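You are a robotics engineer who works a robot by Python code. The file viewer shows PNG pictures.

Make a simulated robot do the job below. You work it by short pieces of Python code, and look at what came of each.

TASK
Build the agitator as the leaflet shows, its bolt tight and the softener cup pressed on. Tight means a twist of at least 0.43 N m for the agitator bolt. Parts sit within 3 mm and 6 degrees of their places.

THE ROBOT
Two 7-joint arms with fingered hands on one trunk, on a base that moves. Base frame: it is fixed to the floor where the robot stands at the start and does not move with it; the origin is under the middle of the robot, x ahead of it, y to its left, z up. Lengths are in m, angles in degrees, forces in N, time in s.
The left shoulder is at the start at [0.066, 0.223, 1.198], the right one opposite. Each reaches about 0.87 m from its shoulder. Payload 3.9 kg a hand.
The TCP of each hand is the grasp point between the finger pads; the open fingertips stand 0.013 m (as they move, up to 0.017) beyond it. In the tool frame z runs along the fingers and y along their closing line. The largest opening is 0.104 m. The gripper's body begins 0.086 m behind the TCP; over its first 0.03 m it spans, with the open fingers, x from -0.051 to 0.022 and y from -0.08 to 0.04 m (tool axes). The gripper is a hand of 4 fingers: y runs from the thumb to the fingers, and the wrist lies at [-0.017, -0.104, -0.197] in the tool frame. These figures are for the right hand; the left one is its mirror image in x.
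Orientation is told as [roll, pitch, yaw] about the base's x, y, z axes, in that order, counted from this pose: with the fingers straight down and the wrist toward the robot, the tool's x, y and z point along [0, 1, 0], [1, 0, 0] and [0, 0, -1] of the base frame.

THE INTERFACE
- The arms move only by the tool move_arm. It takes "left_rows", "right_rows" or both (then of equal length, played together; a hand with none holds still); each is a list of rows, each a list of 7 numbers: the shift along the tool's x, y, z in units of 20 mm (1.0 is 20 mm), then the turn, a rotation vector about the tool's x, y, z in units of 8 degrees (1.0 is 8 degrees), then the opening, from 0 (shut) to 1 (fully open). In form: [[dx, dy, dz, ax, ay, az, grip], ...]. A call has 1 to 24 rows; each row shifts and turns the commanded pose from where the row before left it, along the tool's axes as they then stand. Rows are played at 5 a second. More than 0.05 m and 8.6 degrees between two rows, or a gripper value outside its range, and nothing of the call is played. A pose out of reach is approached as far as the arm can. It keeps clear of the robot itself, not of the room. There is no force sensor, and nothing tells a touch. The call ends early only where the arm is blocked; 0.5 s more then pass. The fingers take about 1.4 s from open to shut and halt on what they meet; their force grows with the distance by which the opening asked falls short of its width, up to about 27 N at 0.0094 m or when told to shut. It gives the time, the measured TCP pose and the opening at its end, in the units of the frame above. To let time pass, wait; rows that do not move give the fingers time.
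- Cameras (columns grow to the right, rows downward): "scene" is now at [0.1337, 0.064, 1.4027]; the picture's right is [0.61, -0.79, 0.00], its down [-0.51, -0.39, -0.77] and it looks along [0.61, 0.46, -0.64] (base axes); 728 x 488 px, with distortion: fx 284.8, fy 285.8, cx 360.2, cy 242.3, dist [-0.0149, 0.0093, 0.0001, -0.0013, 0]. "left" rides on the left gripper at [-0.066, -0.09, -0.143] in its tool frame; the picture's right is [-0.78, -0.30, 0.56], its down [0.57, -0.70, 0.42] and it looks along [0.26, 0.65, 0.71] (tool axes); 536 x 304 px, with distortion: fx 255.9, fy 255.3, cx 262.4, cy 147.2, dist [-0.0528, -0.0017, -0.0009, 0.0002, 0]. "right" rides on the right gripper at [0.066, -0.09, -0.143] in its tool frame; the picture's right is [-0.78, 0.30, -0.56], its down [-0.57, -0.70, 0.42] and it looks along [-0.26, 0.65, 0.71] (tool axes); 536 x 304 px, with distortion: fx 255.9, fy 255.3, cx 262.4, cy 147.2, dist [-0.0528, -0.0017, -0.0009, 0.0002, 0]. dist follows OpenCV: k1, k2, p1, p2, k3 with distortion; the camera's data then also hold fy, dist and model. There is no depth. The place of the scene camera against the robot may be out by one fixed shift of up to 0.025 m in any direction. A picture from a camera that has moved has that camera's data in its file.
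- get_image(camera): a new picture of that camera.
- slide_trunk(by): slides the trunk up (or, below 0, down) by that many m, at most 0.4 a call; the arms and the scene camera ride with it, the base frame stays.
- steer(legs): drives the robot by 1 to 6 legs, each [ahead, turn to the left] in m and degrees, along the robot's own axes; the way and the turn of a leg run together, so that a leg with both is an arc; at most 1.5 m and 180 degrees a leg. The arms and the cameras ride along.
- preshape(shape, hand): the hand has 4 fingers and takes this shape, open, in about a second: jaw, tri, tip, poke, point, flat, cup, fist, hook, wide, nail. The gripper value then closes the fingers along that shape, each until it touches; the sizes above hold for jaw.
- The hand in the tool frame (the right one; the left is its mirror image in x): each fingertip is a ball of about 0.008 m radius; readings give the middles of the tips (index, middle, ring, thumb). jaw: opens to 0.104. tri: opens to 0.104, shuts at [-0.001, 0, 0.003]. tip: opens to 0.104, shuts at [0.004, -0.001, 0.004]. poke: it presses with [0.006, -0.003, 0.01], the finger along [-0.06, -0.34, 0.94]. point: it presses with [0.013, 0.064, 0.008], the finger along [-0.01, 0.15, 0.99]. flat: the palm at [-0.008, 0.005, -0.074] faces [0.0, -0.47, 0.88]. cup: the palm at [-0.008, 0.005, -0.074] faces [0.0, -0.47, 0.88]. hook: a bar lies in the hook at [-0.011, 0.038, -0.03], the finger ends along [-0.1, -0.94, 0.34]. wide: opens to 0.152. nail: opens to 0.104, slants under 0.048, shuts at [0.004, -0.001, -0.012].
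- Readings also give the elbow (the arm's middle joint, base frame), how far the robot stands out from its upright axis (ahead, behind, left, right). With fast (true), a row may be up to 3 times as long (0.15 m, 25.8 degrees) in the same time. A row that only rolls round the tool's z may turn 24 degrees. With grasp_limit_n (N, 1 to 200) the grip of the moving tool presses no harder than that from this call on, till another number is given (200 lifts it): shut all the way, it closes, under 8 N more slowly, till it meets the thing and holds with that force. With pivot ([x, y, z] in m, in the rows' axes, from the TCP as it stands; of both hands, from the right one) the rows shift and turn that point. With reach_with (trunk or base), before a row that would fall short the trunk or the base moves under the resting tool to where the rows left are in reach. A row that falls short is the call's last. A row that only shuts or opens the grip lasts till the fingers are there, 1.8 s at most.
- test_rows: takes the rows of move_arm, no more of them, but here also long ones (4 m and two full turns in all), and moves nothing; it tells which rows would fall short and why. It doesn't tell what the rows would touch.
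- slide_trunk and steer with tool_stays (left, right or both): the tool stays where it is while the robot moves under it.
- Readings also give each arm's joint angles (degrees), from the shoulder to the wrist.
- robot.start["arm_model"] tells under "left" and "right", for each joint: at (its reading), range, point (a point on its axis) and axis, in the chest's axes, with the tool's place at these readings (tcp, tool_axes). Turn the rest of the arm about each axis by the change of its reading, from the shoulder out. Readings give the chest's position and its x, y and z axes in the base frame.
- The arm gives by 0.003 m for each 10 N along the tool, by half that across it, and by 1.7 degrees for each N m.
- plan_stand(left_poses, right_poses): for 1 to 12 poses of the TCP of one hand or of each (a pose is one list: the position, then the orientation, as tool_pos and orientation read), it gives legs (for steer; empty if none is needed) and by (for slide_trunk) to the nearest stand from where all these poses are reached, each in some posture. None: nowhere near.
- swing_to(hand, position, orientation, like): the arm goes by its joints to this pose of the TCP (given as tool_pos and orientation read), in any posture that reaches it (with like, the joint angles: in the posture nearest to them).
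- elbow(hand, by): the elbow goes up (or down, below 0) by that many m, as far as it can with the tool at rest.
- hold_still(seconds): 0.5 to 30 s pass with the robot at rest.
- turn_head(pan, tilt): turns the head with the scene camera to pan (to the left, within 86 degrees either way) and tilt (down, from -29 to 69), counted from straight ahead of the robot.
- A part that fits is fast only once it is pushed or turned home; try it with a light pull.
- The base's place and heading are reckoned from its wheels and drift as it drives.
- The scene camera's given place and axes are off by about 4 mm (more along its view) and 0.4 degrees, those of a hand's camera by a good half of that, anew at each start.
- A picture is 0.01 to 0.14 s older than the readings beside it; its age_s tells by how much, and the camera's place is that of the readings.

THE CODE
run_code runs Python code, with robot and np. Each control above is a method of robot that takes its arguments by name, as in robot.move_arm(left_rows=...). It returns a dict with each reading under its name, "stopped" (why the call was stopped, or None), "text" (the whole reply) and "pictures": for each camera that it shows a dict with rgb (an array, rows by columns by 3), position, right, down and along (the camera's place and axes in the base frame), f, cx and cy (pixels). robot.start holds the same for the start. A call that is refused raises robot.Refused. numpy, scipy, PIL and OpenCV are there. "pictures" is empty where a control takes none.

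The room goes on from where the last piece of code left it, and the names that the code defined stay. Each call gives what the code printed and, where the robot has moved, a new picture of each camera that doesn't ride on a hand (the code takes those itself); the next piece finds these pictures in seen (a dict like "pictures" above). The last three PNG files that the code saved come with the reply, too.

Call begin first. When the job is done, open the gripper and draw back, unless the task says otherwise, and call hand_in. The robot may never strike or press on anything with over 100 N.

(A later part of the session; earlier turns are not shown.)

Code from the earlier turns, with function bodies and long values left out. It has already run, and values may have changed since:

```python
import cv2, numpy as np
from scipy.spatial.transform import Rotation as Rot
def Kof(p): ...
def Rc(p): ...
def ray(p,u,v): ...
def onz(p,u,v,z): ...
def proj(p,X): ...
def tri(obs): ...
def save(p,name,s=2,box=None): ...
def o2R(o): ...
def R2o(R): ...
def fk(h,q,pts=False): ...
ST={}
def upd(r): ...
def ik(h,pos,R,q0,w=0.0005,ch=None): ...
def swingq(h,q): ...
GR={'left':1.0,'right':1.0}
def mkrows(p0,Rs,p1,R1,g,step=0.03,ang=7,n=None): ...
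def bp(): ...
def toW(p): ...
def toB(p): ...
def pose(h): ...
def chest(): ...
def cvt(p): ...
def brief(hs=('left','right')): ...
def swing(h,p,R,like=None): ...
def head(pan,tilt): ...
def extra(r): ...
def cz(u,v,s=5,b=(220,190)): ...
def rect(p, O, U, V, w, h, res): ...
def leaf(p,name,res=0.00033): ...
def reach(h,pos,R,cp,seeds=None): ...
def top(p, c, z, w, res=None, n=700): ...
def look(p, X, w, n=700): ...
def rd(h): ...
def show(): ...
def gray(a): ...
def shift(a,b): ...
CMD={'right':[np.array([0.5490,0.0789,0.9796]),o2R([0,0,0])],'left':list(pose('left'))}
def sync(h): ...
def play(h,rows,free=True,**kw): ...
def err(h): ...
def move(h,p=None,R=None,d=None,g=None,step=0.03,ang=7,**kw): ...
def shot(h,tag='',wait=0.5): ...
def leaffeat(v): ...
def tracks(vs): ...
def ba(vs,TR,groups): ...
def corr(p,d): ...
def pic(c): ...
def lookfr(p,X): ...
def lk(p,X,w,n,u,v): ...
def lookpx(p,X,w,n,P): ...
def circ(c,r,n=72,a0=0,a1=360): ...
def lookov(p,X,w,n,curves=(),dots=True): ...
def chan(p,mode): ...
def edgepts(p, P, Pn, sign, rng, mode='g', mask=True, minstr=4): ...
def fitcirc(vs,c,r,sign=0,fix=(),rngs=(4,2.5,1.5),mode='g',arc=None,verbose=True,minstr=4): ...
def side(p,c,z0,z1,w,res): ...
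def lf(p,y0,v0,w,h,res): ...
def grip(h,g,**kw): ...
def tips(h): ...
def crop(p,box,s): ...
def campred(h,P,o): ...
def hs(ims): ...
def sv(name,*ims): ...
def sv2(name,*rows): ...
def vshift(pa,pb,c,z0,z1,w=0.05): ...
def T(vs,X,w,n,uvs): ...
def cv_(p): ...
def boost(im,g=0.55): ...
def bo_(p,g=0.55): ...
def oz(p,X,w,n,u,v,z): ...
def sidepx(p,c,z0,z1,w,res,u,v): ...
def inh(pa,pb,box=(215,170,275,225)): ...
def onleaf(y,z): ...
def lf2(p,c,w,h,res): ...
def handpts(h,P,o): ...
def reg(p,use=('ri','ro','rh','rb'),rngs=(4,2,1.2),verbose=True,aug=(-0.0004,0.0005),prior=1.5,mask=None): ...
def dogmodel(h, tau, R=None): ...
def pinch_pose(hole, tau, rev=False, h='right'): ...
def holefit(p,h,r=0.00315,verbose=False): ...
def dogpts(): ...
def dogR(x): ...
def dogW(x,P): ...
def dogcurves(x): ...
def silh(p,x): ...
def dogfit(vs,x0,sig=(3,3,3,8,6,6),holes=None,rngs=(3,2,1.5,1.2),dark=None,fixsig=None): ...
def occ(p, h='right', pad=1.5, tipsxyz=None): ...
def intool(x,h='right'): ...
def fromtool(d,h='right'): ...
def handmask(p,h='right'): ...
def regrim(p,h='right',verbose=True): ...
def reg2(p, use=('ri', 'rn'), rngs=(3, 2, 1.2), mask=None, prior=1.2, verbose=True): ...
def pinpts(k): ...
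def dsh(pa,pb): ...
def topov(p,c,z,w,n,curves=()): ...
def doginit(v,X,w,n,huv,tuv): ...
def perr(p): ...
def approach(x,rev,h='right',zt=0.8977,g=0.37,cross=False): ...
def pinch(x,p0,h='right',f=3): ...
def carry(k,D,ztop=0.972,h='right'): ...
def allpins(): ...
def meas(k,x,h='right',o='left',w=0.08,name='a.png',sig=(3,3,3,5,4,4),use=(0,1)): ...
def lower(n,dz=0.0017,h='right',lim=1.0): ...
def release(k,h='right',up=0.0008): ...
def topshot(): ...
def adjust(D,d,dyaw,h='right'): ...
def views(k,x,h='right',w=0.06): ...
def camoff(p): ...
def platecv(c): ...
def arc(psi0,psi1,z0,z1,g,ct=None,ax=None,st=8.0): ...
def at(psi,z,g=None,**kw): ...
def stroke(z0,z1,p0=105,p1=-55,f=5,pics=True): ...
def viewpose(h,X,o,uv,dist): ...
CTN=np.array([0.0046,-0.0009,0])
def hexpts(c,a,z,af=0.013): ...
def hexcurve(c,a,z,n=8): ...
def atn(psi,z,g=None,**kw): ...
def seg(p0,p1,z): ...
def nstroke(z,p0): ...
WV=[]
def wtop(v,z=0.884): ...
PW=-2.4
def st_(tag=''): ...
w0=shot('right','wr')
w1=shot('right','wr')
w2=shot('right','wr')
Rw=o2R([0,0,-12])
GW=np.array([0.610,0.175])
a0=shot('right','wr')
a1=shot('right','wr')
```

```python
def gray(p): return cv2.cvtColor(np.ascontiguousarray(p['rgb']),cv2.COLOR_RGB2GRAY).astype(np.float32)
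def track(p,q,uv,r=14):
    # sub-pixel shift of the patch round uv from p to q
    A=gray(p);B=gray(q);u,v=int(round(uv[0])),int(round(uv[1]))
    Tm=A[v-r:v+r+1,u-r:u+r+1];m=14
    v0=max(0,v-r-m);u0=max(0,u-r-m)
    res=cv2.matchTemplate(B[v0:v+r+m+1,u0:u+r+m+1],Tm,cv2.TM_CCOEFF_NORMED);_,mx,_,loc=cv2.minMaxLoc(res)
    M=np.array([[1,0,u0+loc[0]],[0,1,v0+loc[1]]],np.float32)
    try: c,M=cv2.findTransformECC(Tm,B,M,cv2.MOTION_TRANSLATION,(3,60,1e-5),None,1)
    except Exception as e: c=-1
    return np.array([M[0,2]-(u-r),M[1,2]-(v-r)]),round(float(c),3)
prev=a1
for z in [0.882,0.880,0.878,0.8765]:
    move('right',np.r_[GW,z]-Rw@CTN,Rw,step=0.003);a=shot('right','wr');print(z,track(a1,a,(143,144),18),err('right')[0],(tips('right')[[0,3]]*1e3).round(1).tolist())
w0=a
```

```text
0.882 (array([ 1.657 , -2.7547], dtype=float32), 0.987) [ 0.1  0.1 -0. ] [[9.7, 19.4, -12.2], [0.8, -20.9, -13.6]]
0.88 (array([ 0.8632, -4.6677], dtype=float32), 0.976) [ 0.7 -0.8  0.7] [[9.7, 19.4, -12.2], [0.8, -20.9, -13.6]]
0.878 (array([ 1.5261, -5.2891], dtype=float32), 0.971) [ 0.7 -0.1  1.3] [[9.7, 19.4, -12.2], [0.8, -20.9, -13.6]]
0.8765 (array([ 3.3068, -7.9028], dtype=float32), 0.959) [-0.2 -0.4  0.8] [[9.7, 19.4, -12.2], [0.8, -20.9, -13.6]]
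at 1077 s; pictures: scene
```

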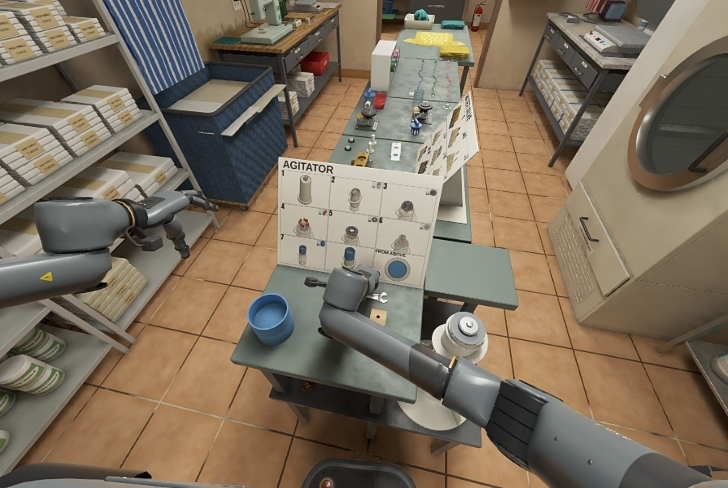

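```python
X=onz(cv_(a1),143,144,0.888)
for z in [0.875,0.8738]:
    move('right',np.r_[GW,z]-Rw@CTN,Rw,step=0.003);a=shot('right','wr');print(z,track(a1,a,(143,144),18),'pred',(proj(cv_(a),X)-[143,144]).round(2),err('right')[0],(tips('right')[[0,3]]*1e3).round(1).tolist())
w0=a;sv('a.png',crop(a,(200,130,310,270),7))
```

```text
0.875 (array([ 3.6664, -8.5488], dtype=float32), 0.956) pred [ 3.93 -7.88] [ 0.4 -1.1 -0. ] [[9.7, 19.4, -12.2], [0.8, -20.9, -13.6]]
0.8738 (array([ 3.8231, -8.5719], dtype=float32), 0.95) pred [ 4.43 -8.88] [ 0.4 -1.   0.9] [[9.7, 19.4, -12.2], [0.8, -20.9, -13.6]]
at 1079 s; pictures: scene, a.png
```

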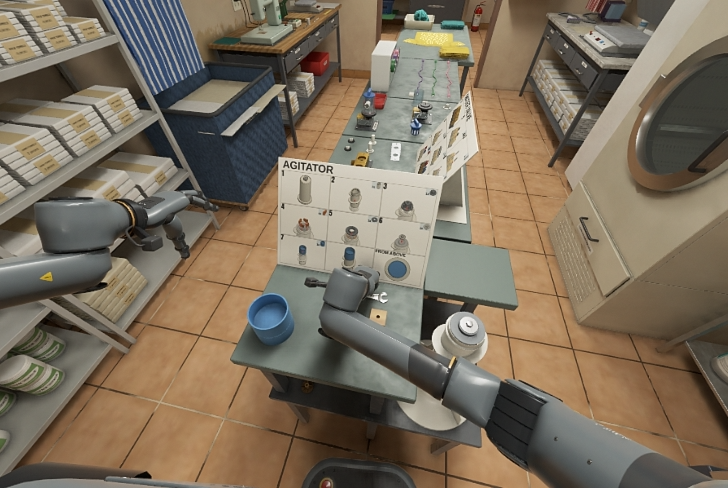

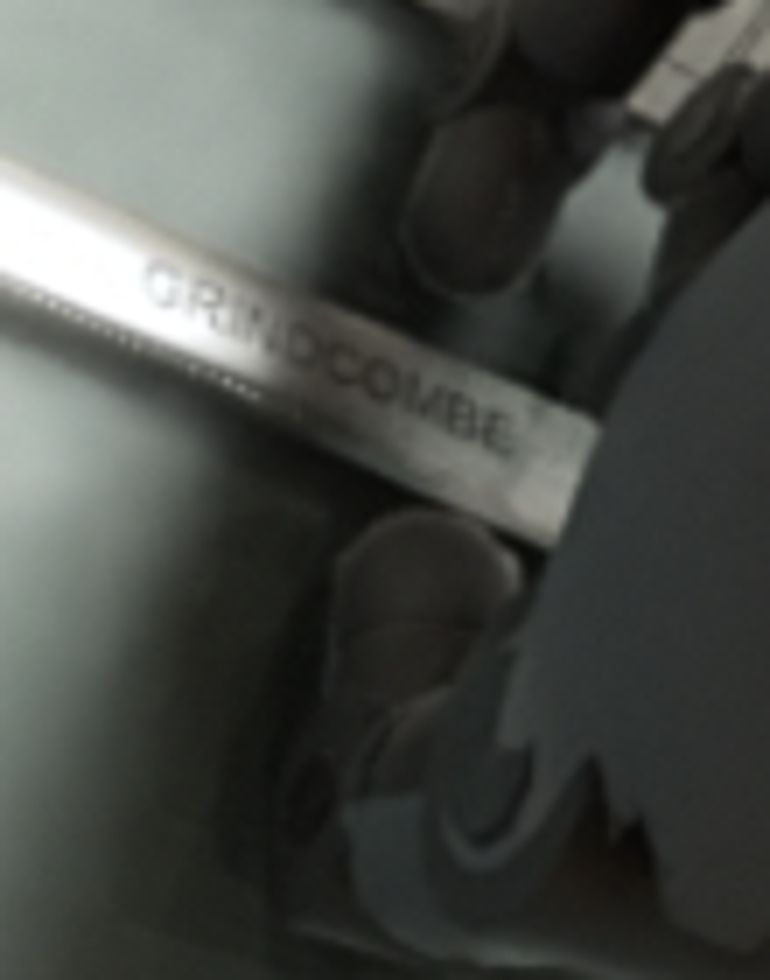

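```python
grip('right',0,grasp_limit_n=5);w1=shot('right','wr');st_('closed')
move('right',d=[0,0,0.008],step=0.004);w2=shot('right','wr');st_('lift')
sv2('a.png',[crop(a,(110,100,310,260),3.6) for a in (w0,w1)],[crop(w2,(110,100,310,260),3.6)])
print(track(w0,w1,(147,135),18),track(w1,w2,(147,135),18))
```

```text
closed gap 0.0102 [[7.8, 9.5, -12.8], [-11.4, -2.4, -48.2], [0.9, -15.0, -13.9]] (array([-0.4,  0. ,  0.6]), array([ 0.16,  0.27, -0.  ]))
lift gap 0.008 [[8.4, 8.5, -12.8], [-11.2, -1.9, -54.9], [0.4, -15.0, -12.5]] (array([ 0.5, -0.4, -0.3]), array([ 0.06,  0.29, -0.  ]))
(array([-0.1842,  2.5418], dtype=float32), 0.992) (array([-4.3371,  7.7005], dtype=float32), 0.871)
at 1082 s; pictures: scene, a.png
```

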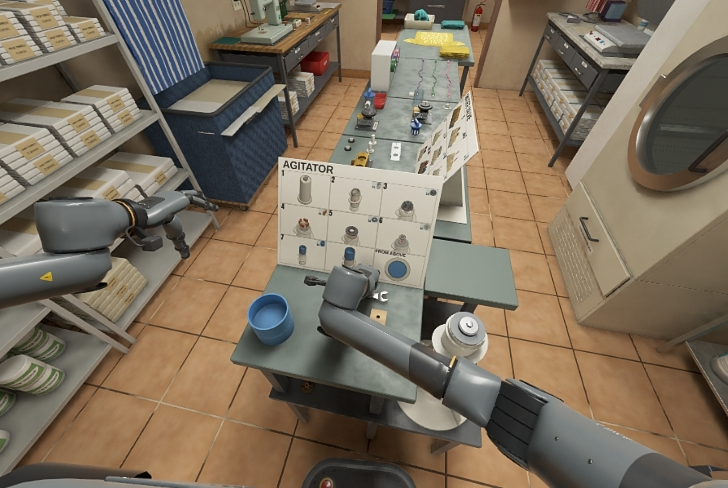

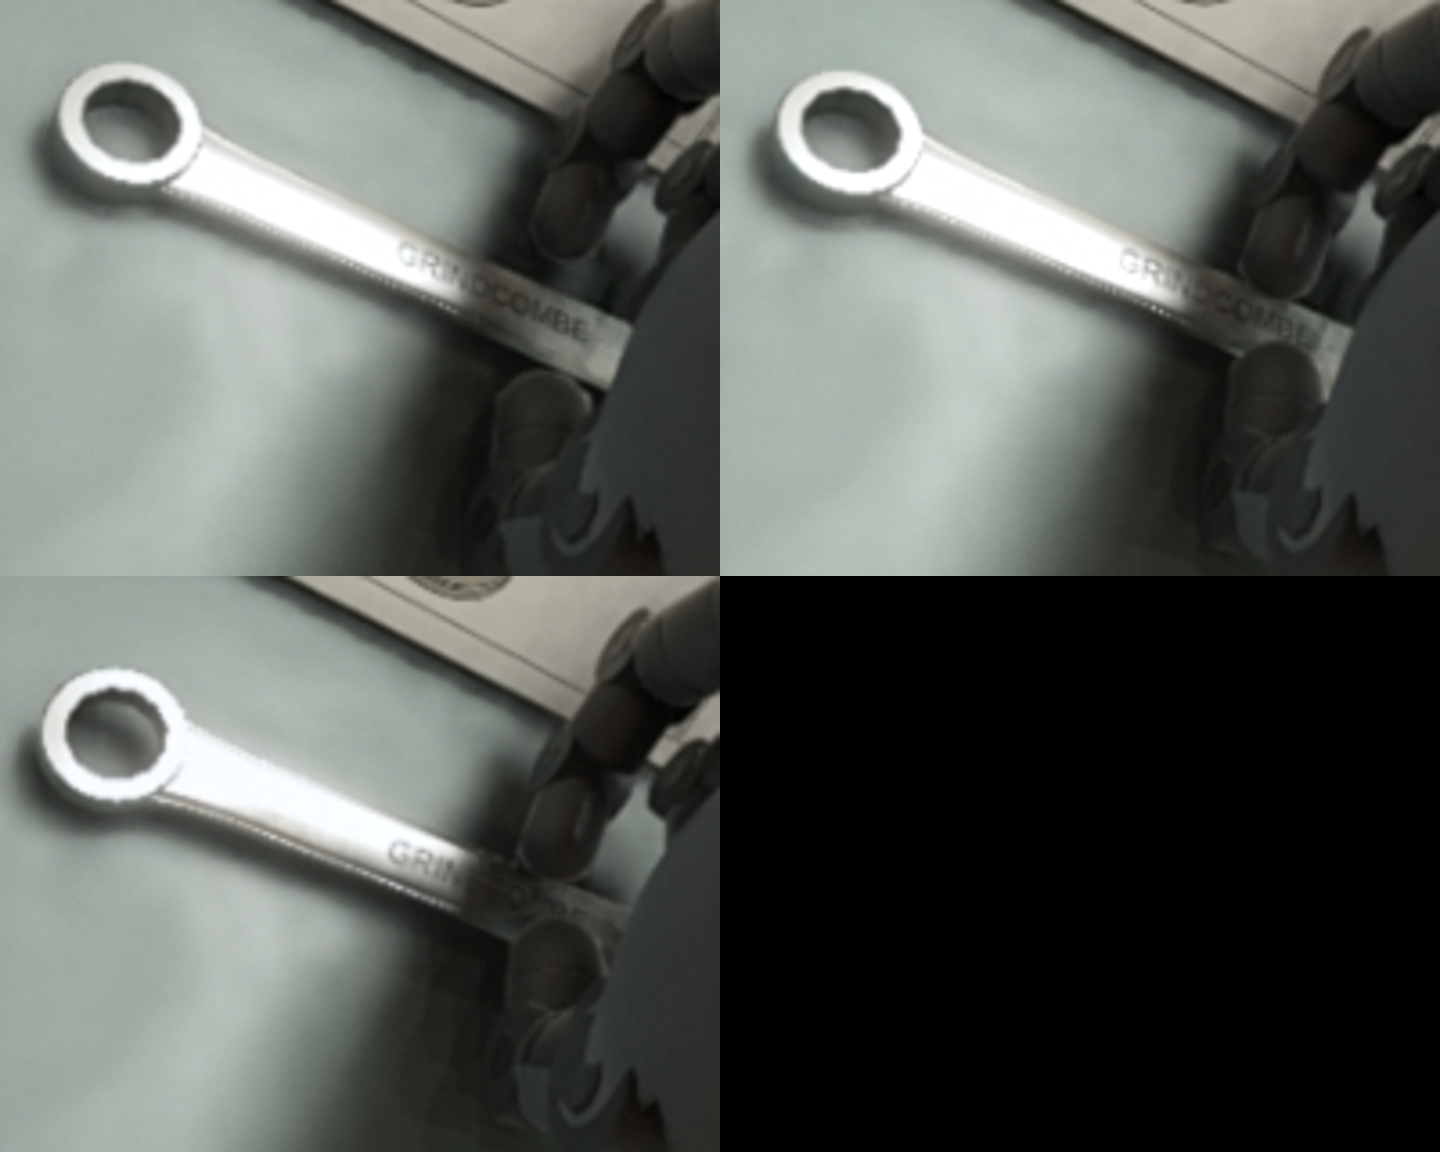

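```python
move('right',d=[0,0,-0.0065],step=0.003);grip('right',0.24);a=shot('right','wr');st_('open')
Rw=o2R([0,-2.5,-12]);CN3=np.array([0.0046,-0.0009,-0.004])
def atw(z,R=None,xy=None,**kw):
    R=Rw if R is None else R;xy=GW if xy is None else xy
    return move('right',np.r_[xy,z+0.004]-R@CN3,R,**kw)
atw(0.878,step=0.003);a0=shot('right','wr');st_();
atw(0.8735,step=0.002);w0=shot('right','wr');st_('down')
sv2('b.png',[wtop(cv_(a0))],[wtop(cv_(w0))]);sv('a.png',crop(w0,(110,100,310,260),5))
```

```text
open gap 0.0251 [[8.9, 18.8, -11.1], [-11.2, -2.9, -45.0], [-0.5, -21.5, -13.5]] (array([-0.7, -0.7,  0.9]), array([ 0.16,  0.27, -0.  ]))
 gap 0.0251 [[8.9, 18.8, -11.1], [-11.2, -2.9, -45.0], [-0.5, -21.5, -13.5]] (array([-0.6,  1.4,  0.2]), array([0.31, 0.04, 0.01]))
down gap 0.0253 [[8.9, 18.8, -11.1], [-11.2, -2.9, -45.0], [0.1, -20.5, -13.8]] (array([-0.4,  1. ,  2.3]), array([0.41, 0.01, 0.02]))
at 1087 s; pictures: scene, b.png, a.png
```

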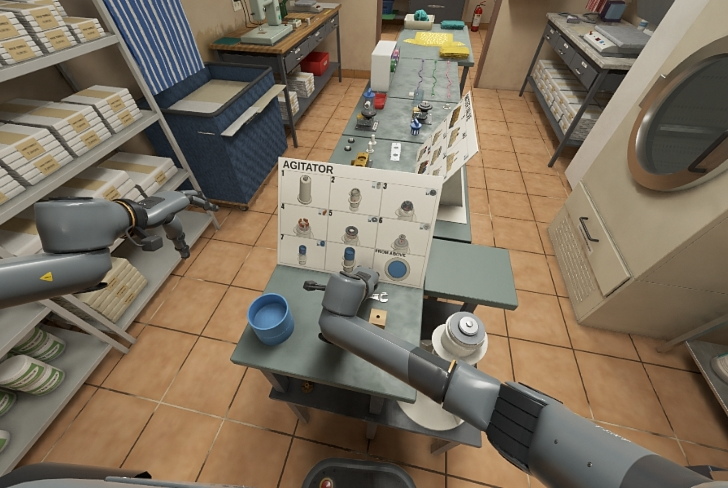

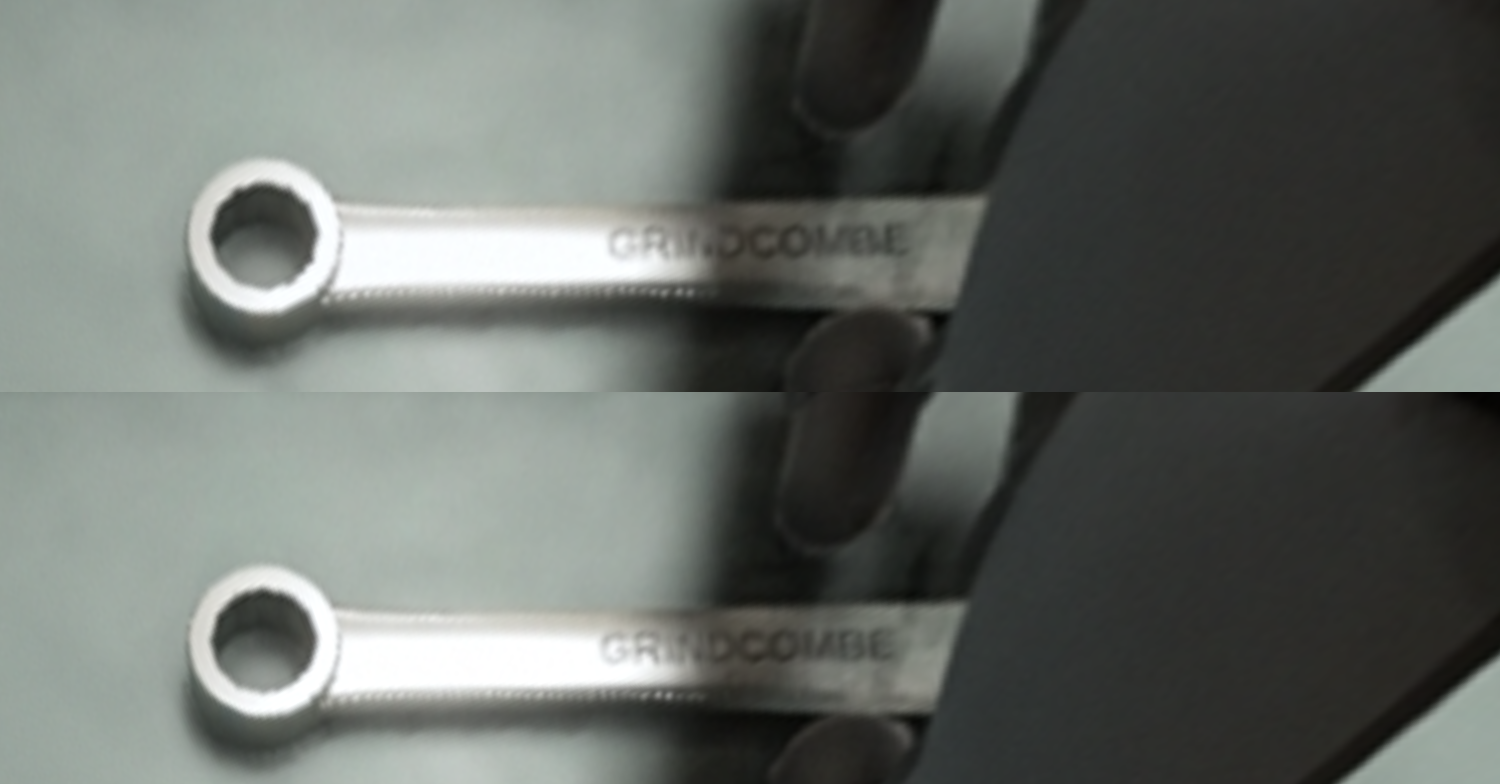

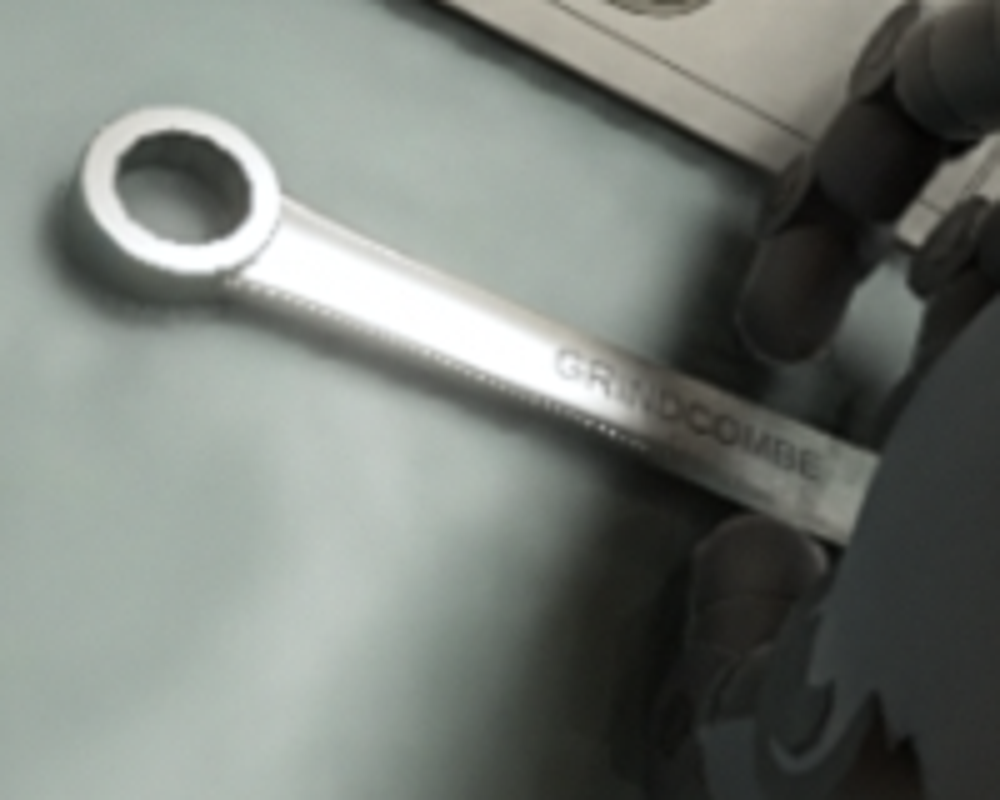

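```python
atw(0.878,step=0.003);GW=np.array([0.6088,0.175]);atw(0.878);atw(0.8728,step=0.003);w0=shot('right','wr');st_('down')
grip('right',0,grasp_limit_n=5);w1=shot('right','wr');st_('closed')
move('right',d=[0,0,0.009],step=0.009);w2=shot('right','wr');st_('lift')
sv2('a.png',[crop(a,(110,100,310,260),3.6) for a in (w0,w1)],[crop(w2,(110,100,310,260),3.6)])
print(track(w0,w1,(147,138),18),track(w1,w2,(147,138),18))
```

```text
down gap 0.0252 [[8.9, 18.8, -11.1], [-11.2, -2.9, -45.0], [0.9, -20.8, -13.9]] (array([-0.7, -0.1,  2.9]), array([0.43, 0.11, 0.02]))
closed gap 0.0082 [[7.2, 8.4, -11.6], [-10.8, -3.8, -52.8], [0.4, -14.8, -14.2]] (array([-0.4,  0.4,  2.5]), array([ 0.39, -0.08, -0.18]))
lift gap 0.0072 [[7.2, 8.4, -11.6], [-11.2, -2.4, -54.8], [0.1, -14.9, -13.9]] (array([-1.4, -0.3, -1.2]), array([0.31, 0.04, 0.01]))
(array([-2.1124,  5.8532], dtype=float32), 0.984) (array([-3.5448,  6.3321], dtype=float32), 0.865)
at 1093 s; pictures: scene, a.png
```

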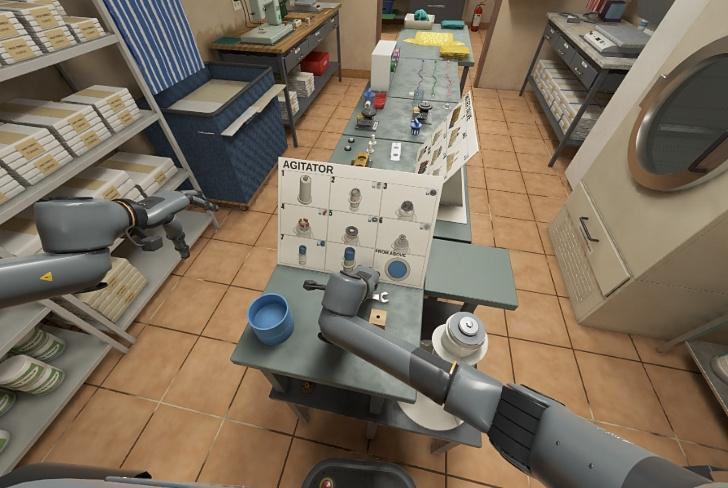

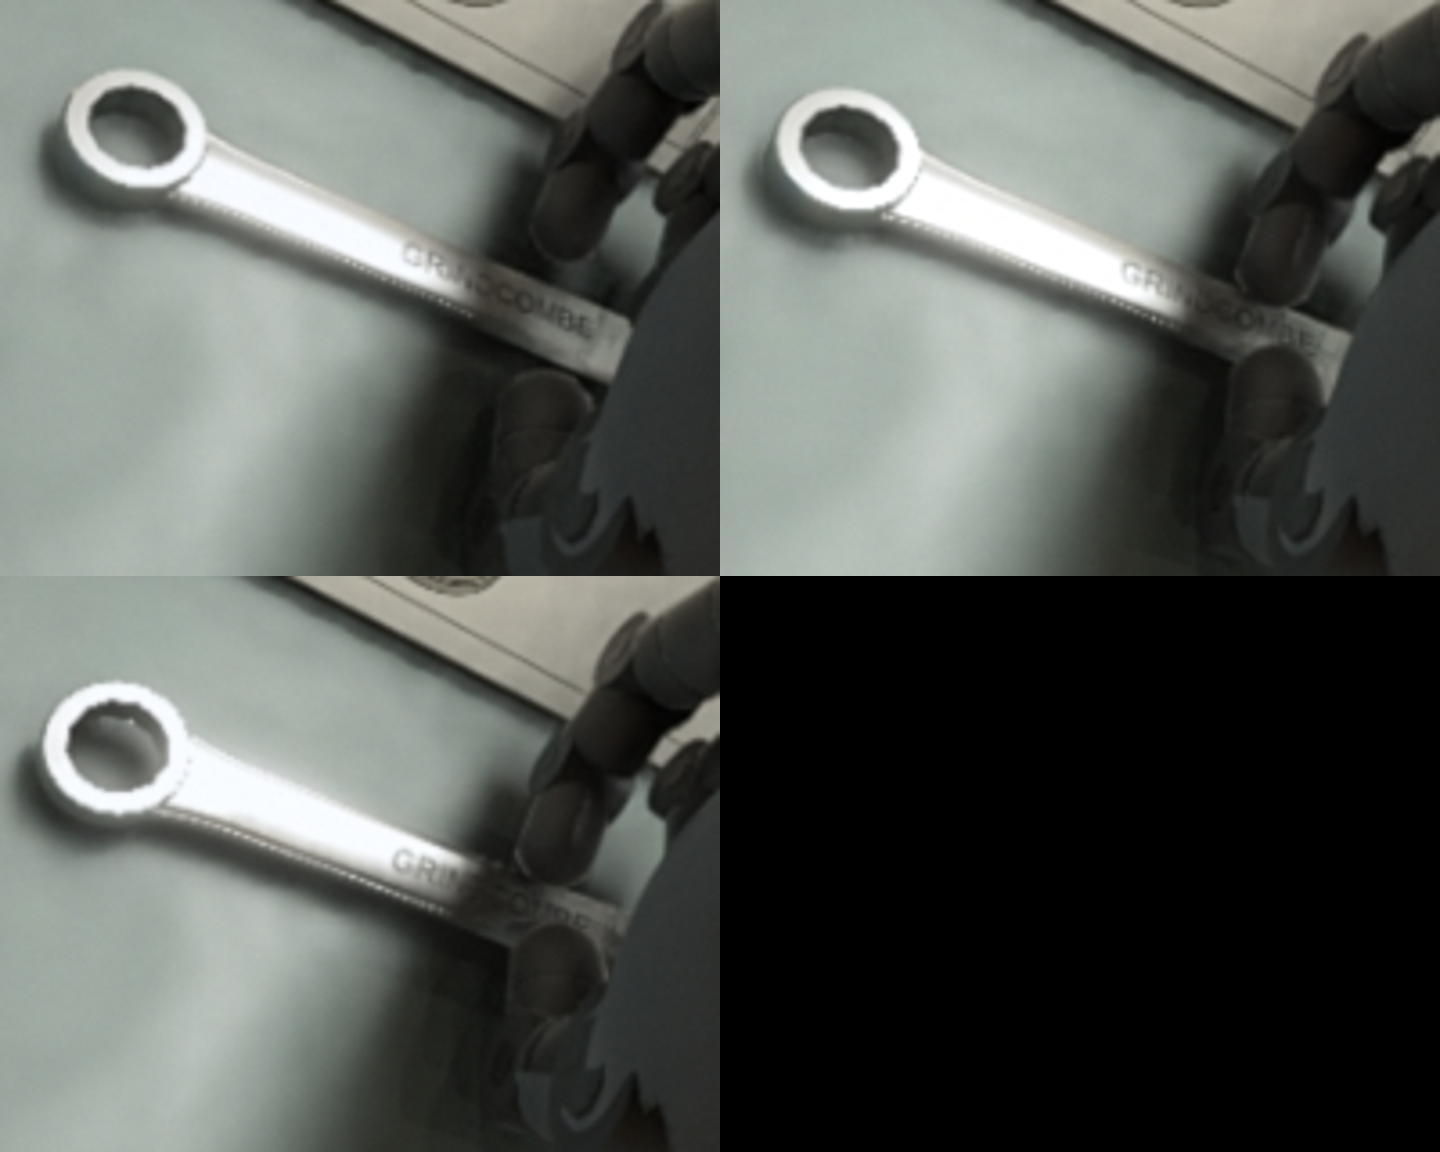

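```python
move('right',d=[0,0,0.005],step=0.005);w3=shot('right','wr');st_('lift')
move('right',d=[0,0,0.005],step=0.005);w4=shot('right','wr');st_('lift')
s=pic('scene')
sv2('a.png',[crop(a,(110,100,330,300),3.3) for a in (w3,w4)]);save(s,'b.png',8,(310,255,420,335))
print(CMD['right'][0])
```

```text
lift gap 0.0064 [[7.2, 8.4, -11.6], [-11.2, -2.4, -54.8], [0.1, -14.9, -13.9]] (array([-0.9, -0.9,  0.5]), array([0.31, 0.04, 0.11]))
lift gap 0.0064 [[7.2, 8.4, -11.6], [-11.2, -2.4, -54.8], [0.1, -14.9, -13.9]] (array([ 0.3,  0.8, -0.3]), array([0.41, 0.01, 0.02]))
[0.6089 0.1703 0.8918]
at 1096 s; pictures: scene, a.png, b.png
```

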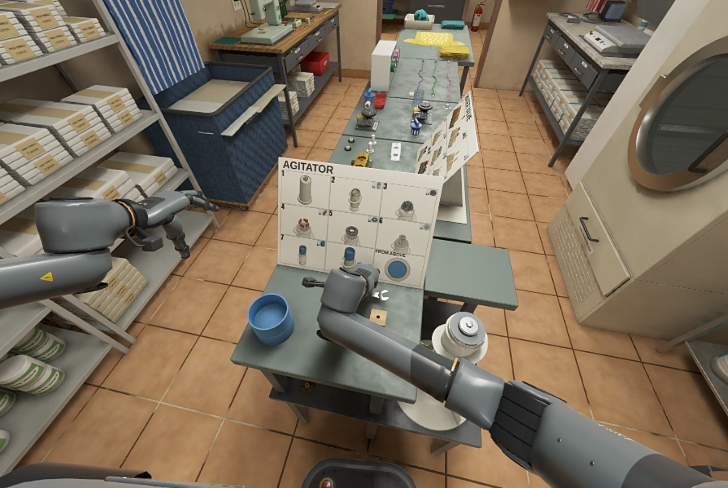

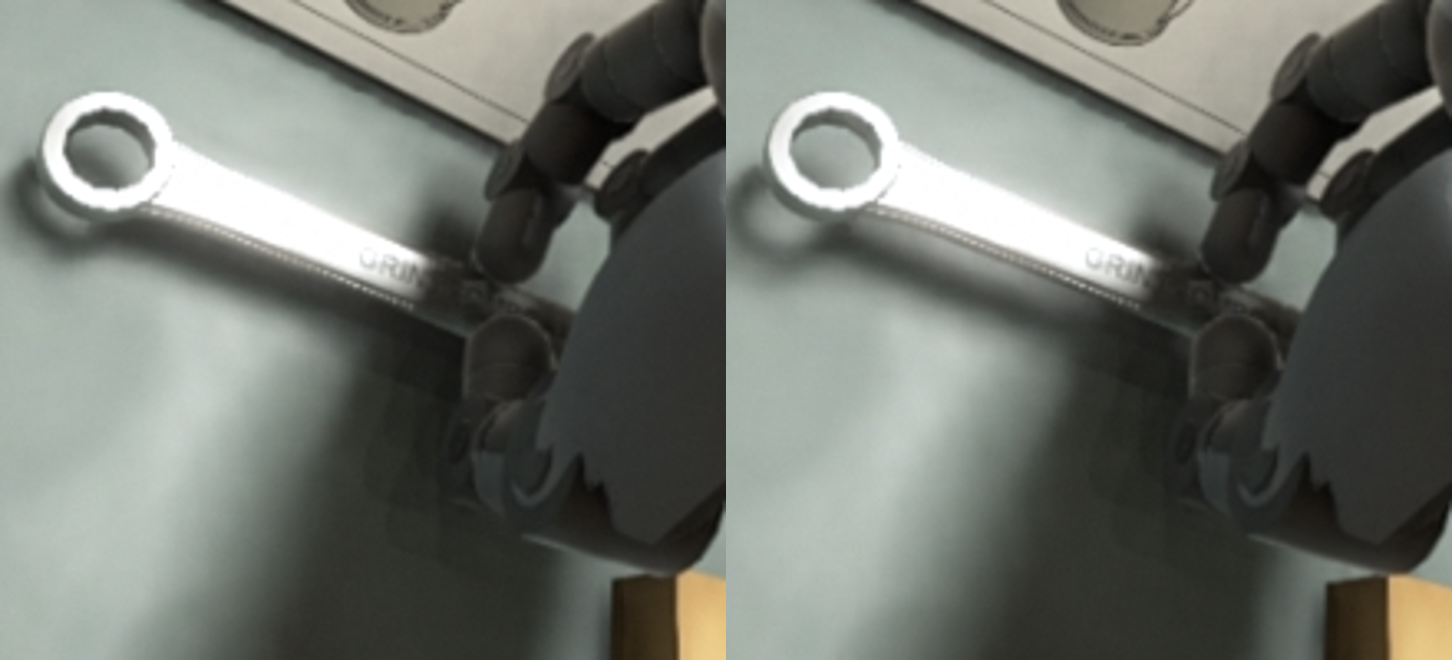

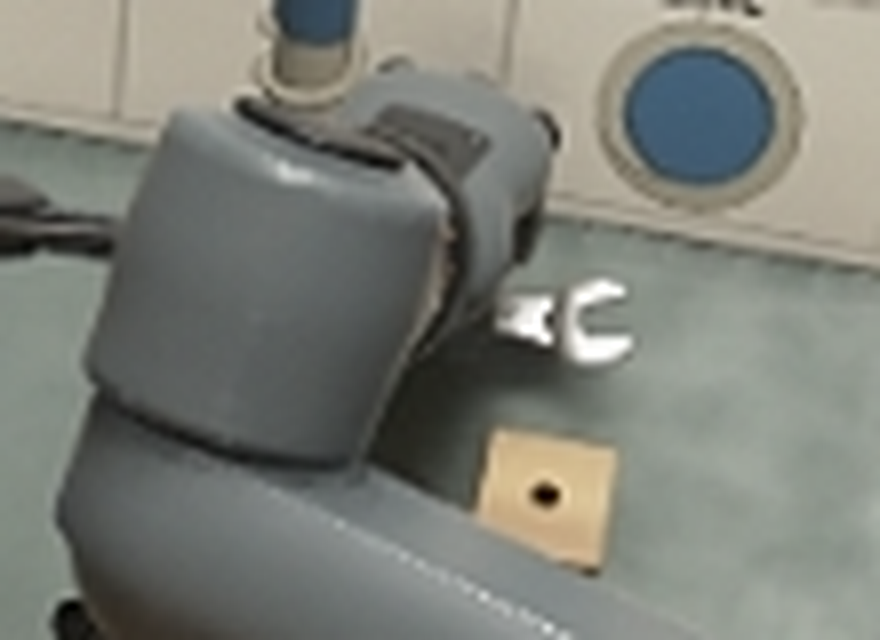

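```python
v=cv_(WV[0]);print('hole',onz(v,216/1.5,328/1.5,0.90),[onz(v,u/1.5,w/1.5,0.90).round(4) for u,w in[(214,276),(270,323),(219,388),(151,340)]])
move('right',d=[0,0,0.017],step=0.006);w5=shot('right','wr');st_('lift')
move('right',d=[-0.062,0.002,0],step=0.008);w6=shot('right','wr');st_('over')
s=pic('scene')
sv2('a.png',[crop(a,(110,100,400,304),2.6) for a in (w5,w6)]);save(s,'b.png',8,(310,265,420,345))
```

```text
hole [0.5461 0.1071 0.9   ] [array([0.5651, 0.1264, 0.9   ]), array([0.5656, 0.0881, 0.9   ]), array([0.5261, 0.0869, 0.9   ]), array([0.5238, 0.1248, 0.9   ])]
lift gap 0.0064 [[7.2, 8.4, -11.6], [-11.2, -2.4, -54.8], [0.1, -14.9, -13.9]] (array([-0.6,  0.6,  0.6]), array([0.41, 0.01, 0.02]))
over gap 0.0064 [[7.2, 8.4, -11.6], [-11.2, -2.4, -54.8], [0.1, -14.9, -13.9]] (array([-0.2, -0.2, -0.3]), array([ 0.31,  0.04, -0.09]))
at 1100 s; pictures: scene, a.png, b.png
```

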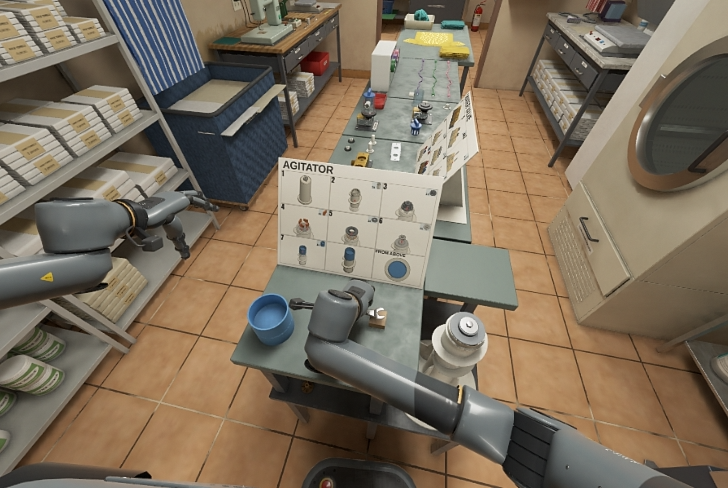

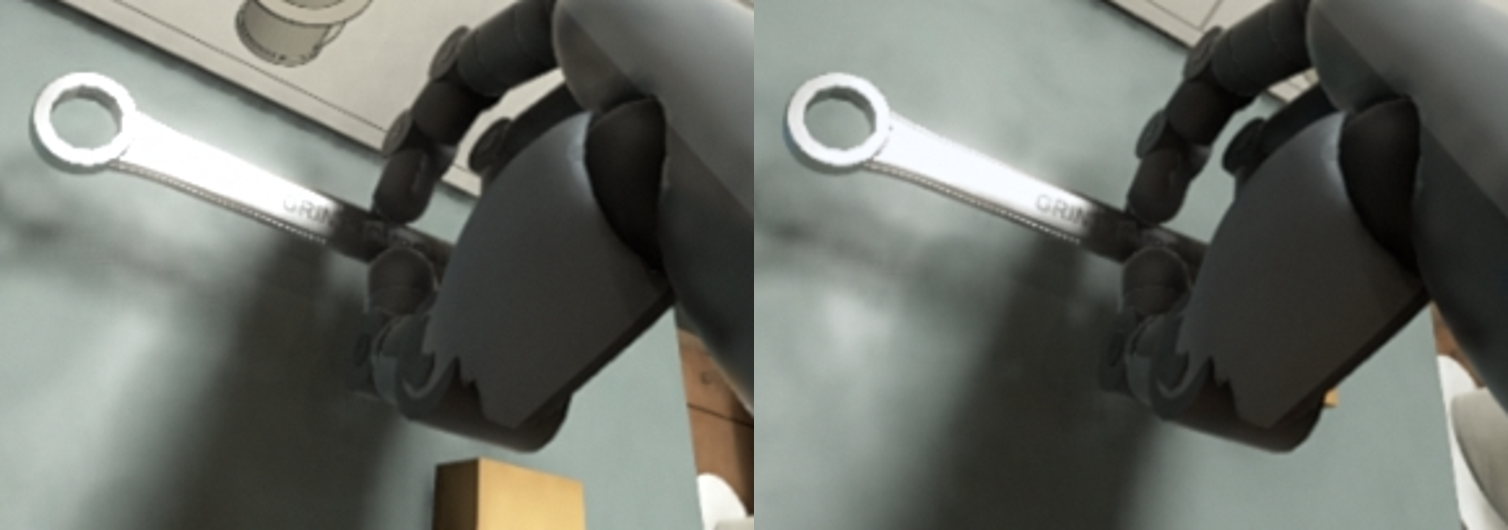

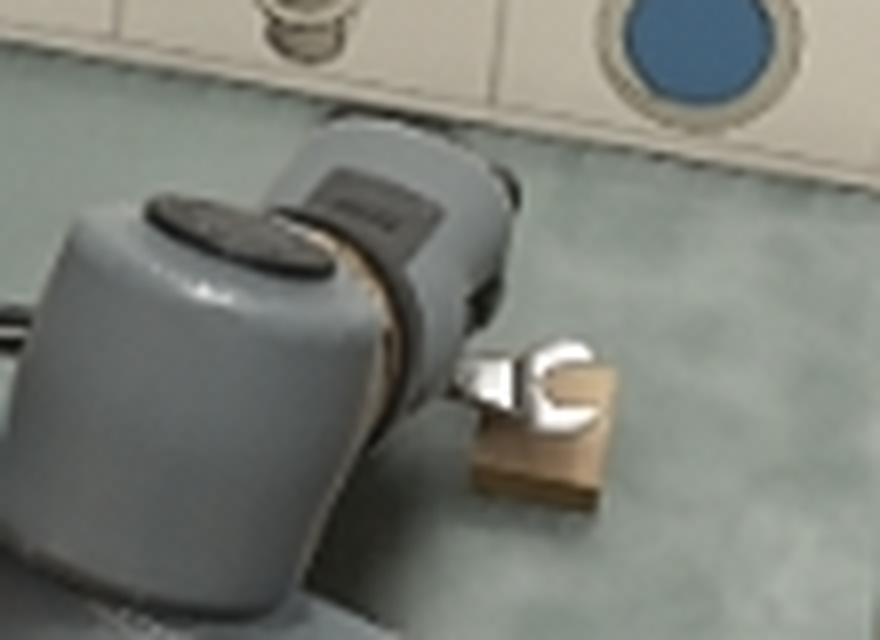

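```python
print(onz(s,310+560/8,265+388/8,0.916),onz(s,310+545/8,255+494/8,0.90))
P,R=CMD['right'];R1=Rot.from_euler('x',-5,degrees=True).as_matrix()@R
move('right',P+[-0.002,0,-0.008],R1,step=0.004,ang=2.5);ims=[shot('right','wr')];st_()
for z in [0.895,0.892,0.8895]:
    move('right',[*CMD['right'][0][:2],z],step=0.003);ims.append(shot('right','wr'));st_(z);print(track(ims[0],ims[-1],(143,146),18))
s=pic('scene')
L=[crop(a,(110,100,330,260),3.3) for a in ims];sv2('a.png',L[:2],L[2:]);save(s,'b.png',8,(310,265,420,345))
```

```text
[0.567  0.1157 0.916 ] [0.5658 0.1194 0.9   ]
 gap 0.0064 [[7.2, 8.4, -11.6], [-11.2, -2.4, -54.8], [0.1, -14.9, -13.9]] (array([-0.3, -1.6,  0.1]), array([ 0.22,  0.09, -0.15]))
0.895 gap 0.0064 [[7.2, 8.4, -11.6], [-11.2, -2.4, -54.8], [0.1, -14.9, -13.9]] (array([-0. ,  0.7, -0.6]), array([ 0.22,  0.09, -0.15]))
(array([-0.0073,  0.1302], dtype=float32), 0.945)
0.892 gap 0.0064 [[7.2, 8.4, -11.6], [-11.2, -2.4, -54.8], [0.1, -14.9, -13.9]] (array([-0.7,  0.2,  0.5]), array([ 0.22,  0.09, -0.15]))
(array([0.0242, 0.2691], dtype=float32), 0.906)
0.8895 gap 0.0065 [[7.2, 8.4, -11.6], [-11.2, -2.4, -54.8], [0.1, -14.9, -13.9]] (array([-0.6, -0.1,  1.9]), array([ 0.24,  0.18, -0.05]))
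(array([-0.1441,  0.3389], dtype=float32), 0.863)
at 1105 s; pictures: scene, a.png, b.png
```

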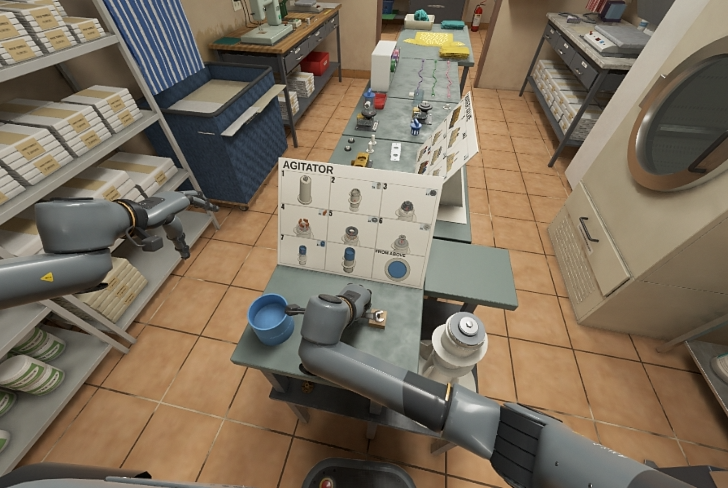

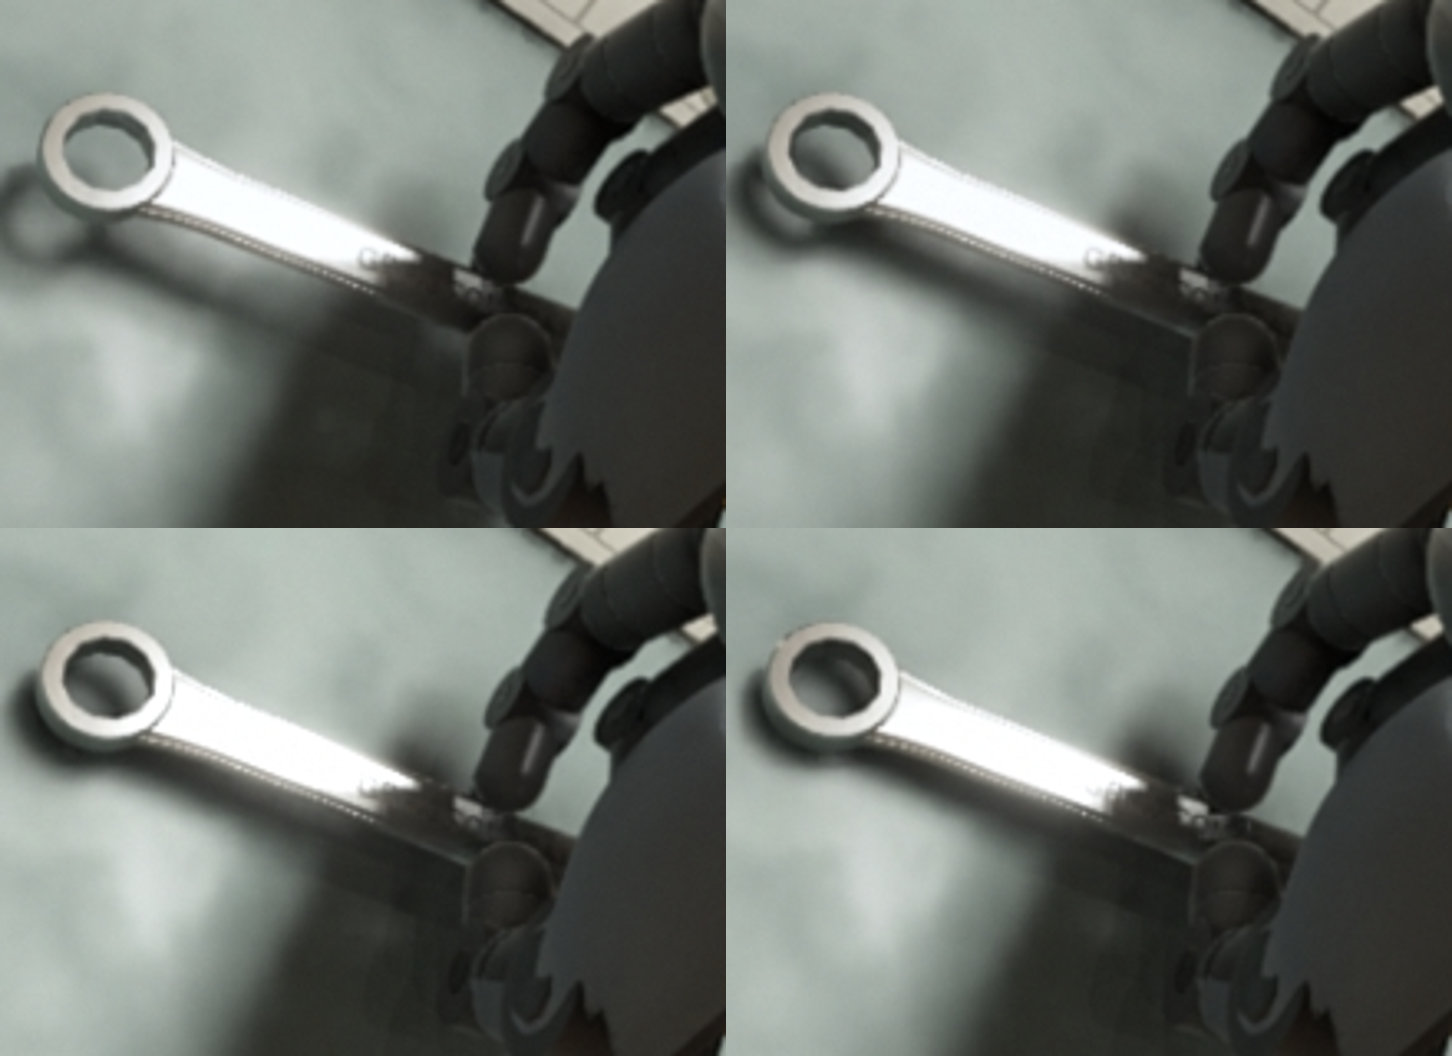

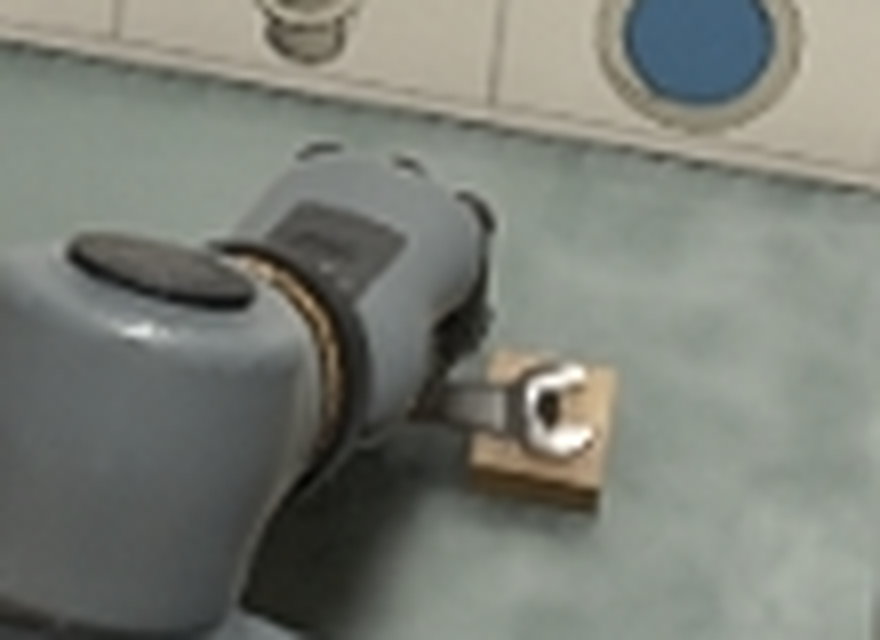

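```python
grip('right',0.12);grip('right',0.27);st_('open')
move('right',d=[0,0,0.03],step=0.01);WV2=[]
for P,o in [([0.54,0.17,0.935],[0,0,0]),([0.53,0.07,0.965],[0,0,15]),([0.54,0.12,0.95],[0,0,-10])]:
    move('right',P,o);WV2.append(shot('right','wrench'));print(err('right'))
def wrect(v,x=0.546):
    sl=np.radians(7);U=np.array([0,-np.cos(sl),np.sin(sl)])
    return rect(v,np.array([x+0.0275,0.29,0.888-0.033*np.tan(sl)]),U,[-1,0,0],0.21,0.055,0.00014)
sv2('b.png',*[[wrect(cv_(v))] for v in WV2]);save(WV2[1],'a.png',2)
```

```text
open gap 0.0277 [[8.4, 20.8, -12.2], [-10.6, -4.5, -45.6], [-0.5, -22.1, -13.3]] (array([-0.3, -0.6,  0.9]), array([ 0.26,  0.28, -0.05]))
(array([ 1.5, -0.7,  1. ]), array([ 0.1,  0. , -0. ]))
(array([ 0.8, -2.4, -0.5]), array([ 0.25, -0.14,  0.2 ]))
(array([-1.9, -0.4,  1.9]), array([0.03, 0.2 , 0.3 ]))
at 1113 s; pictures: scene, b.png, a.png
```

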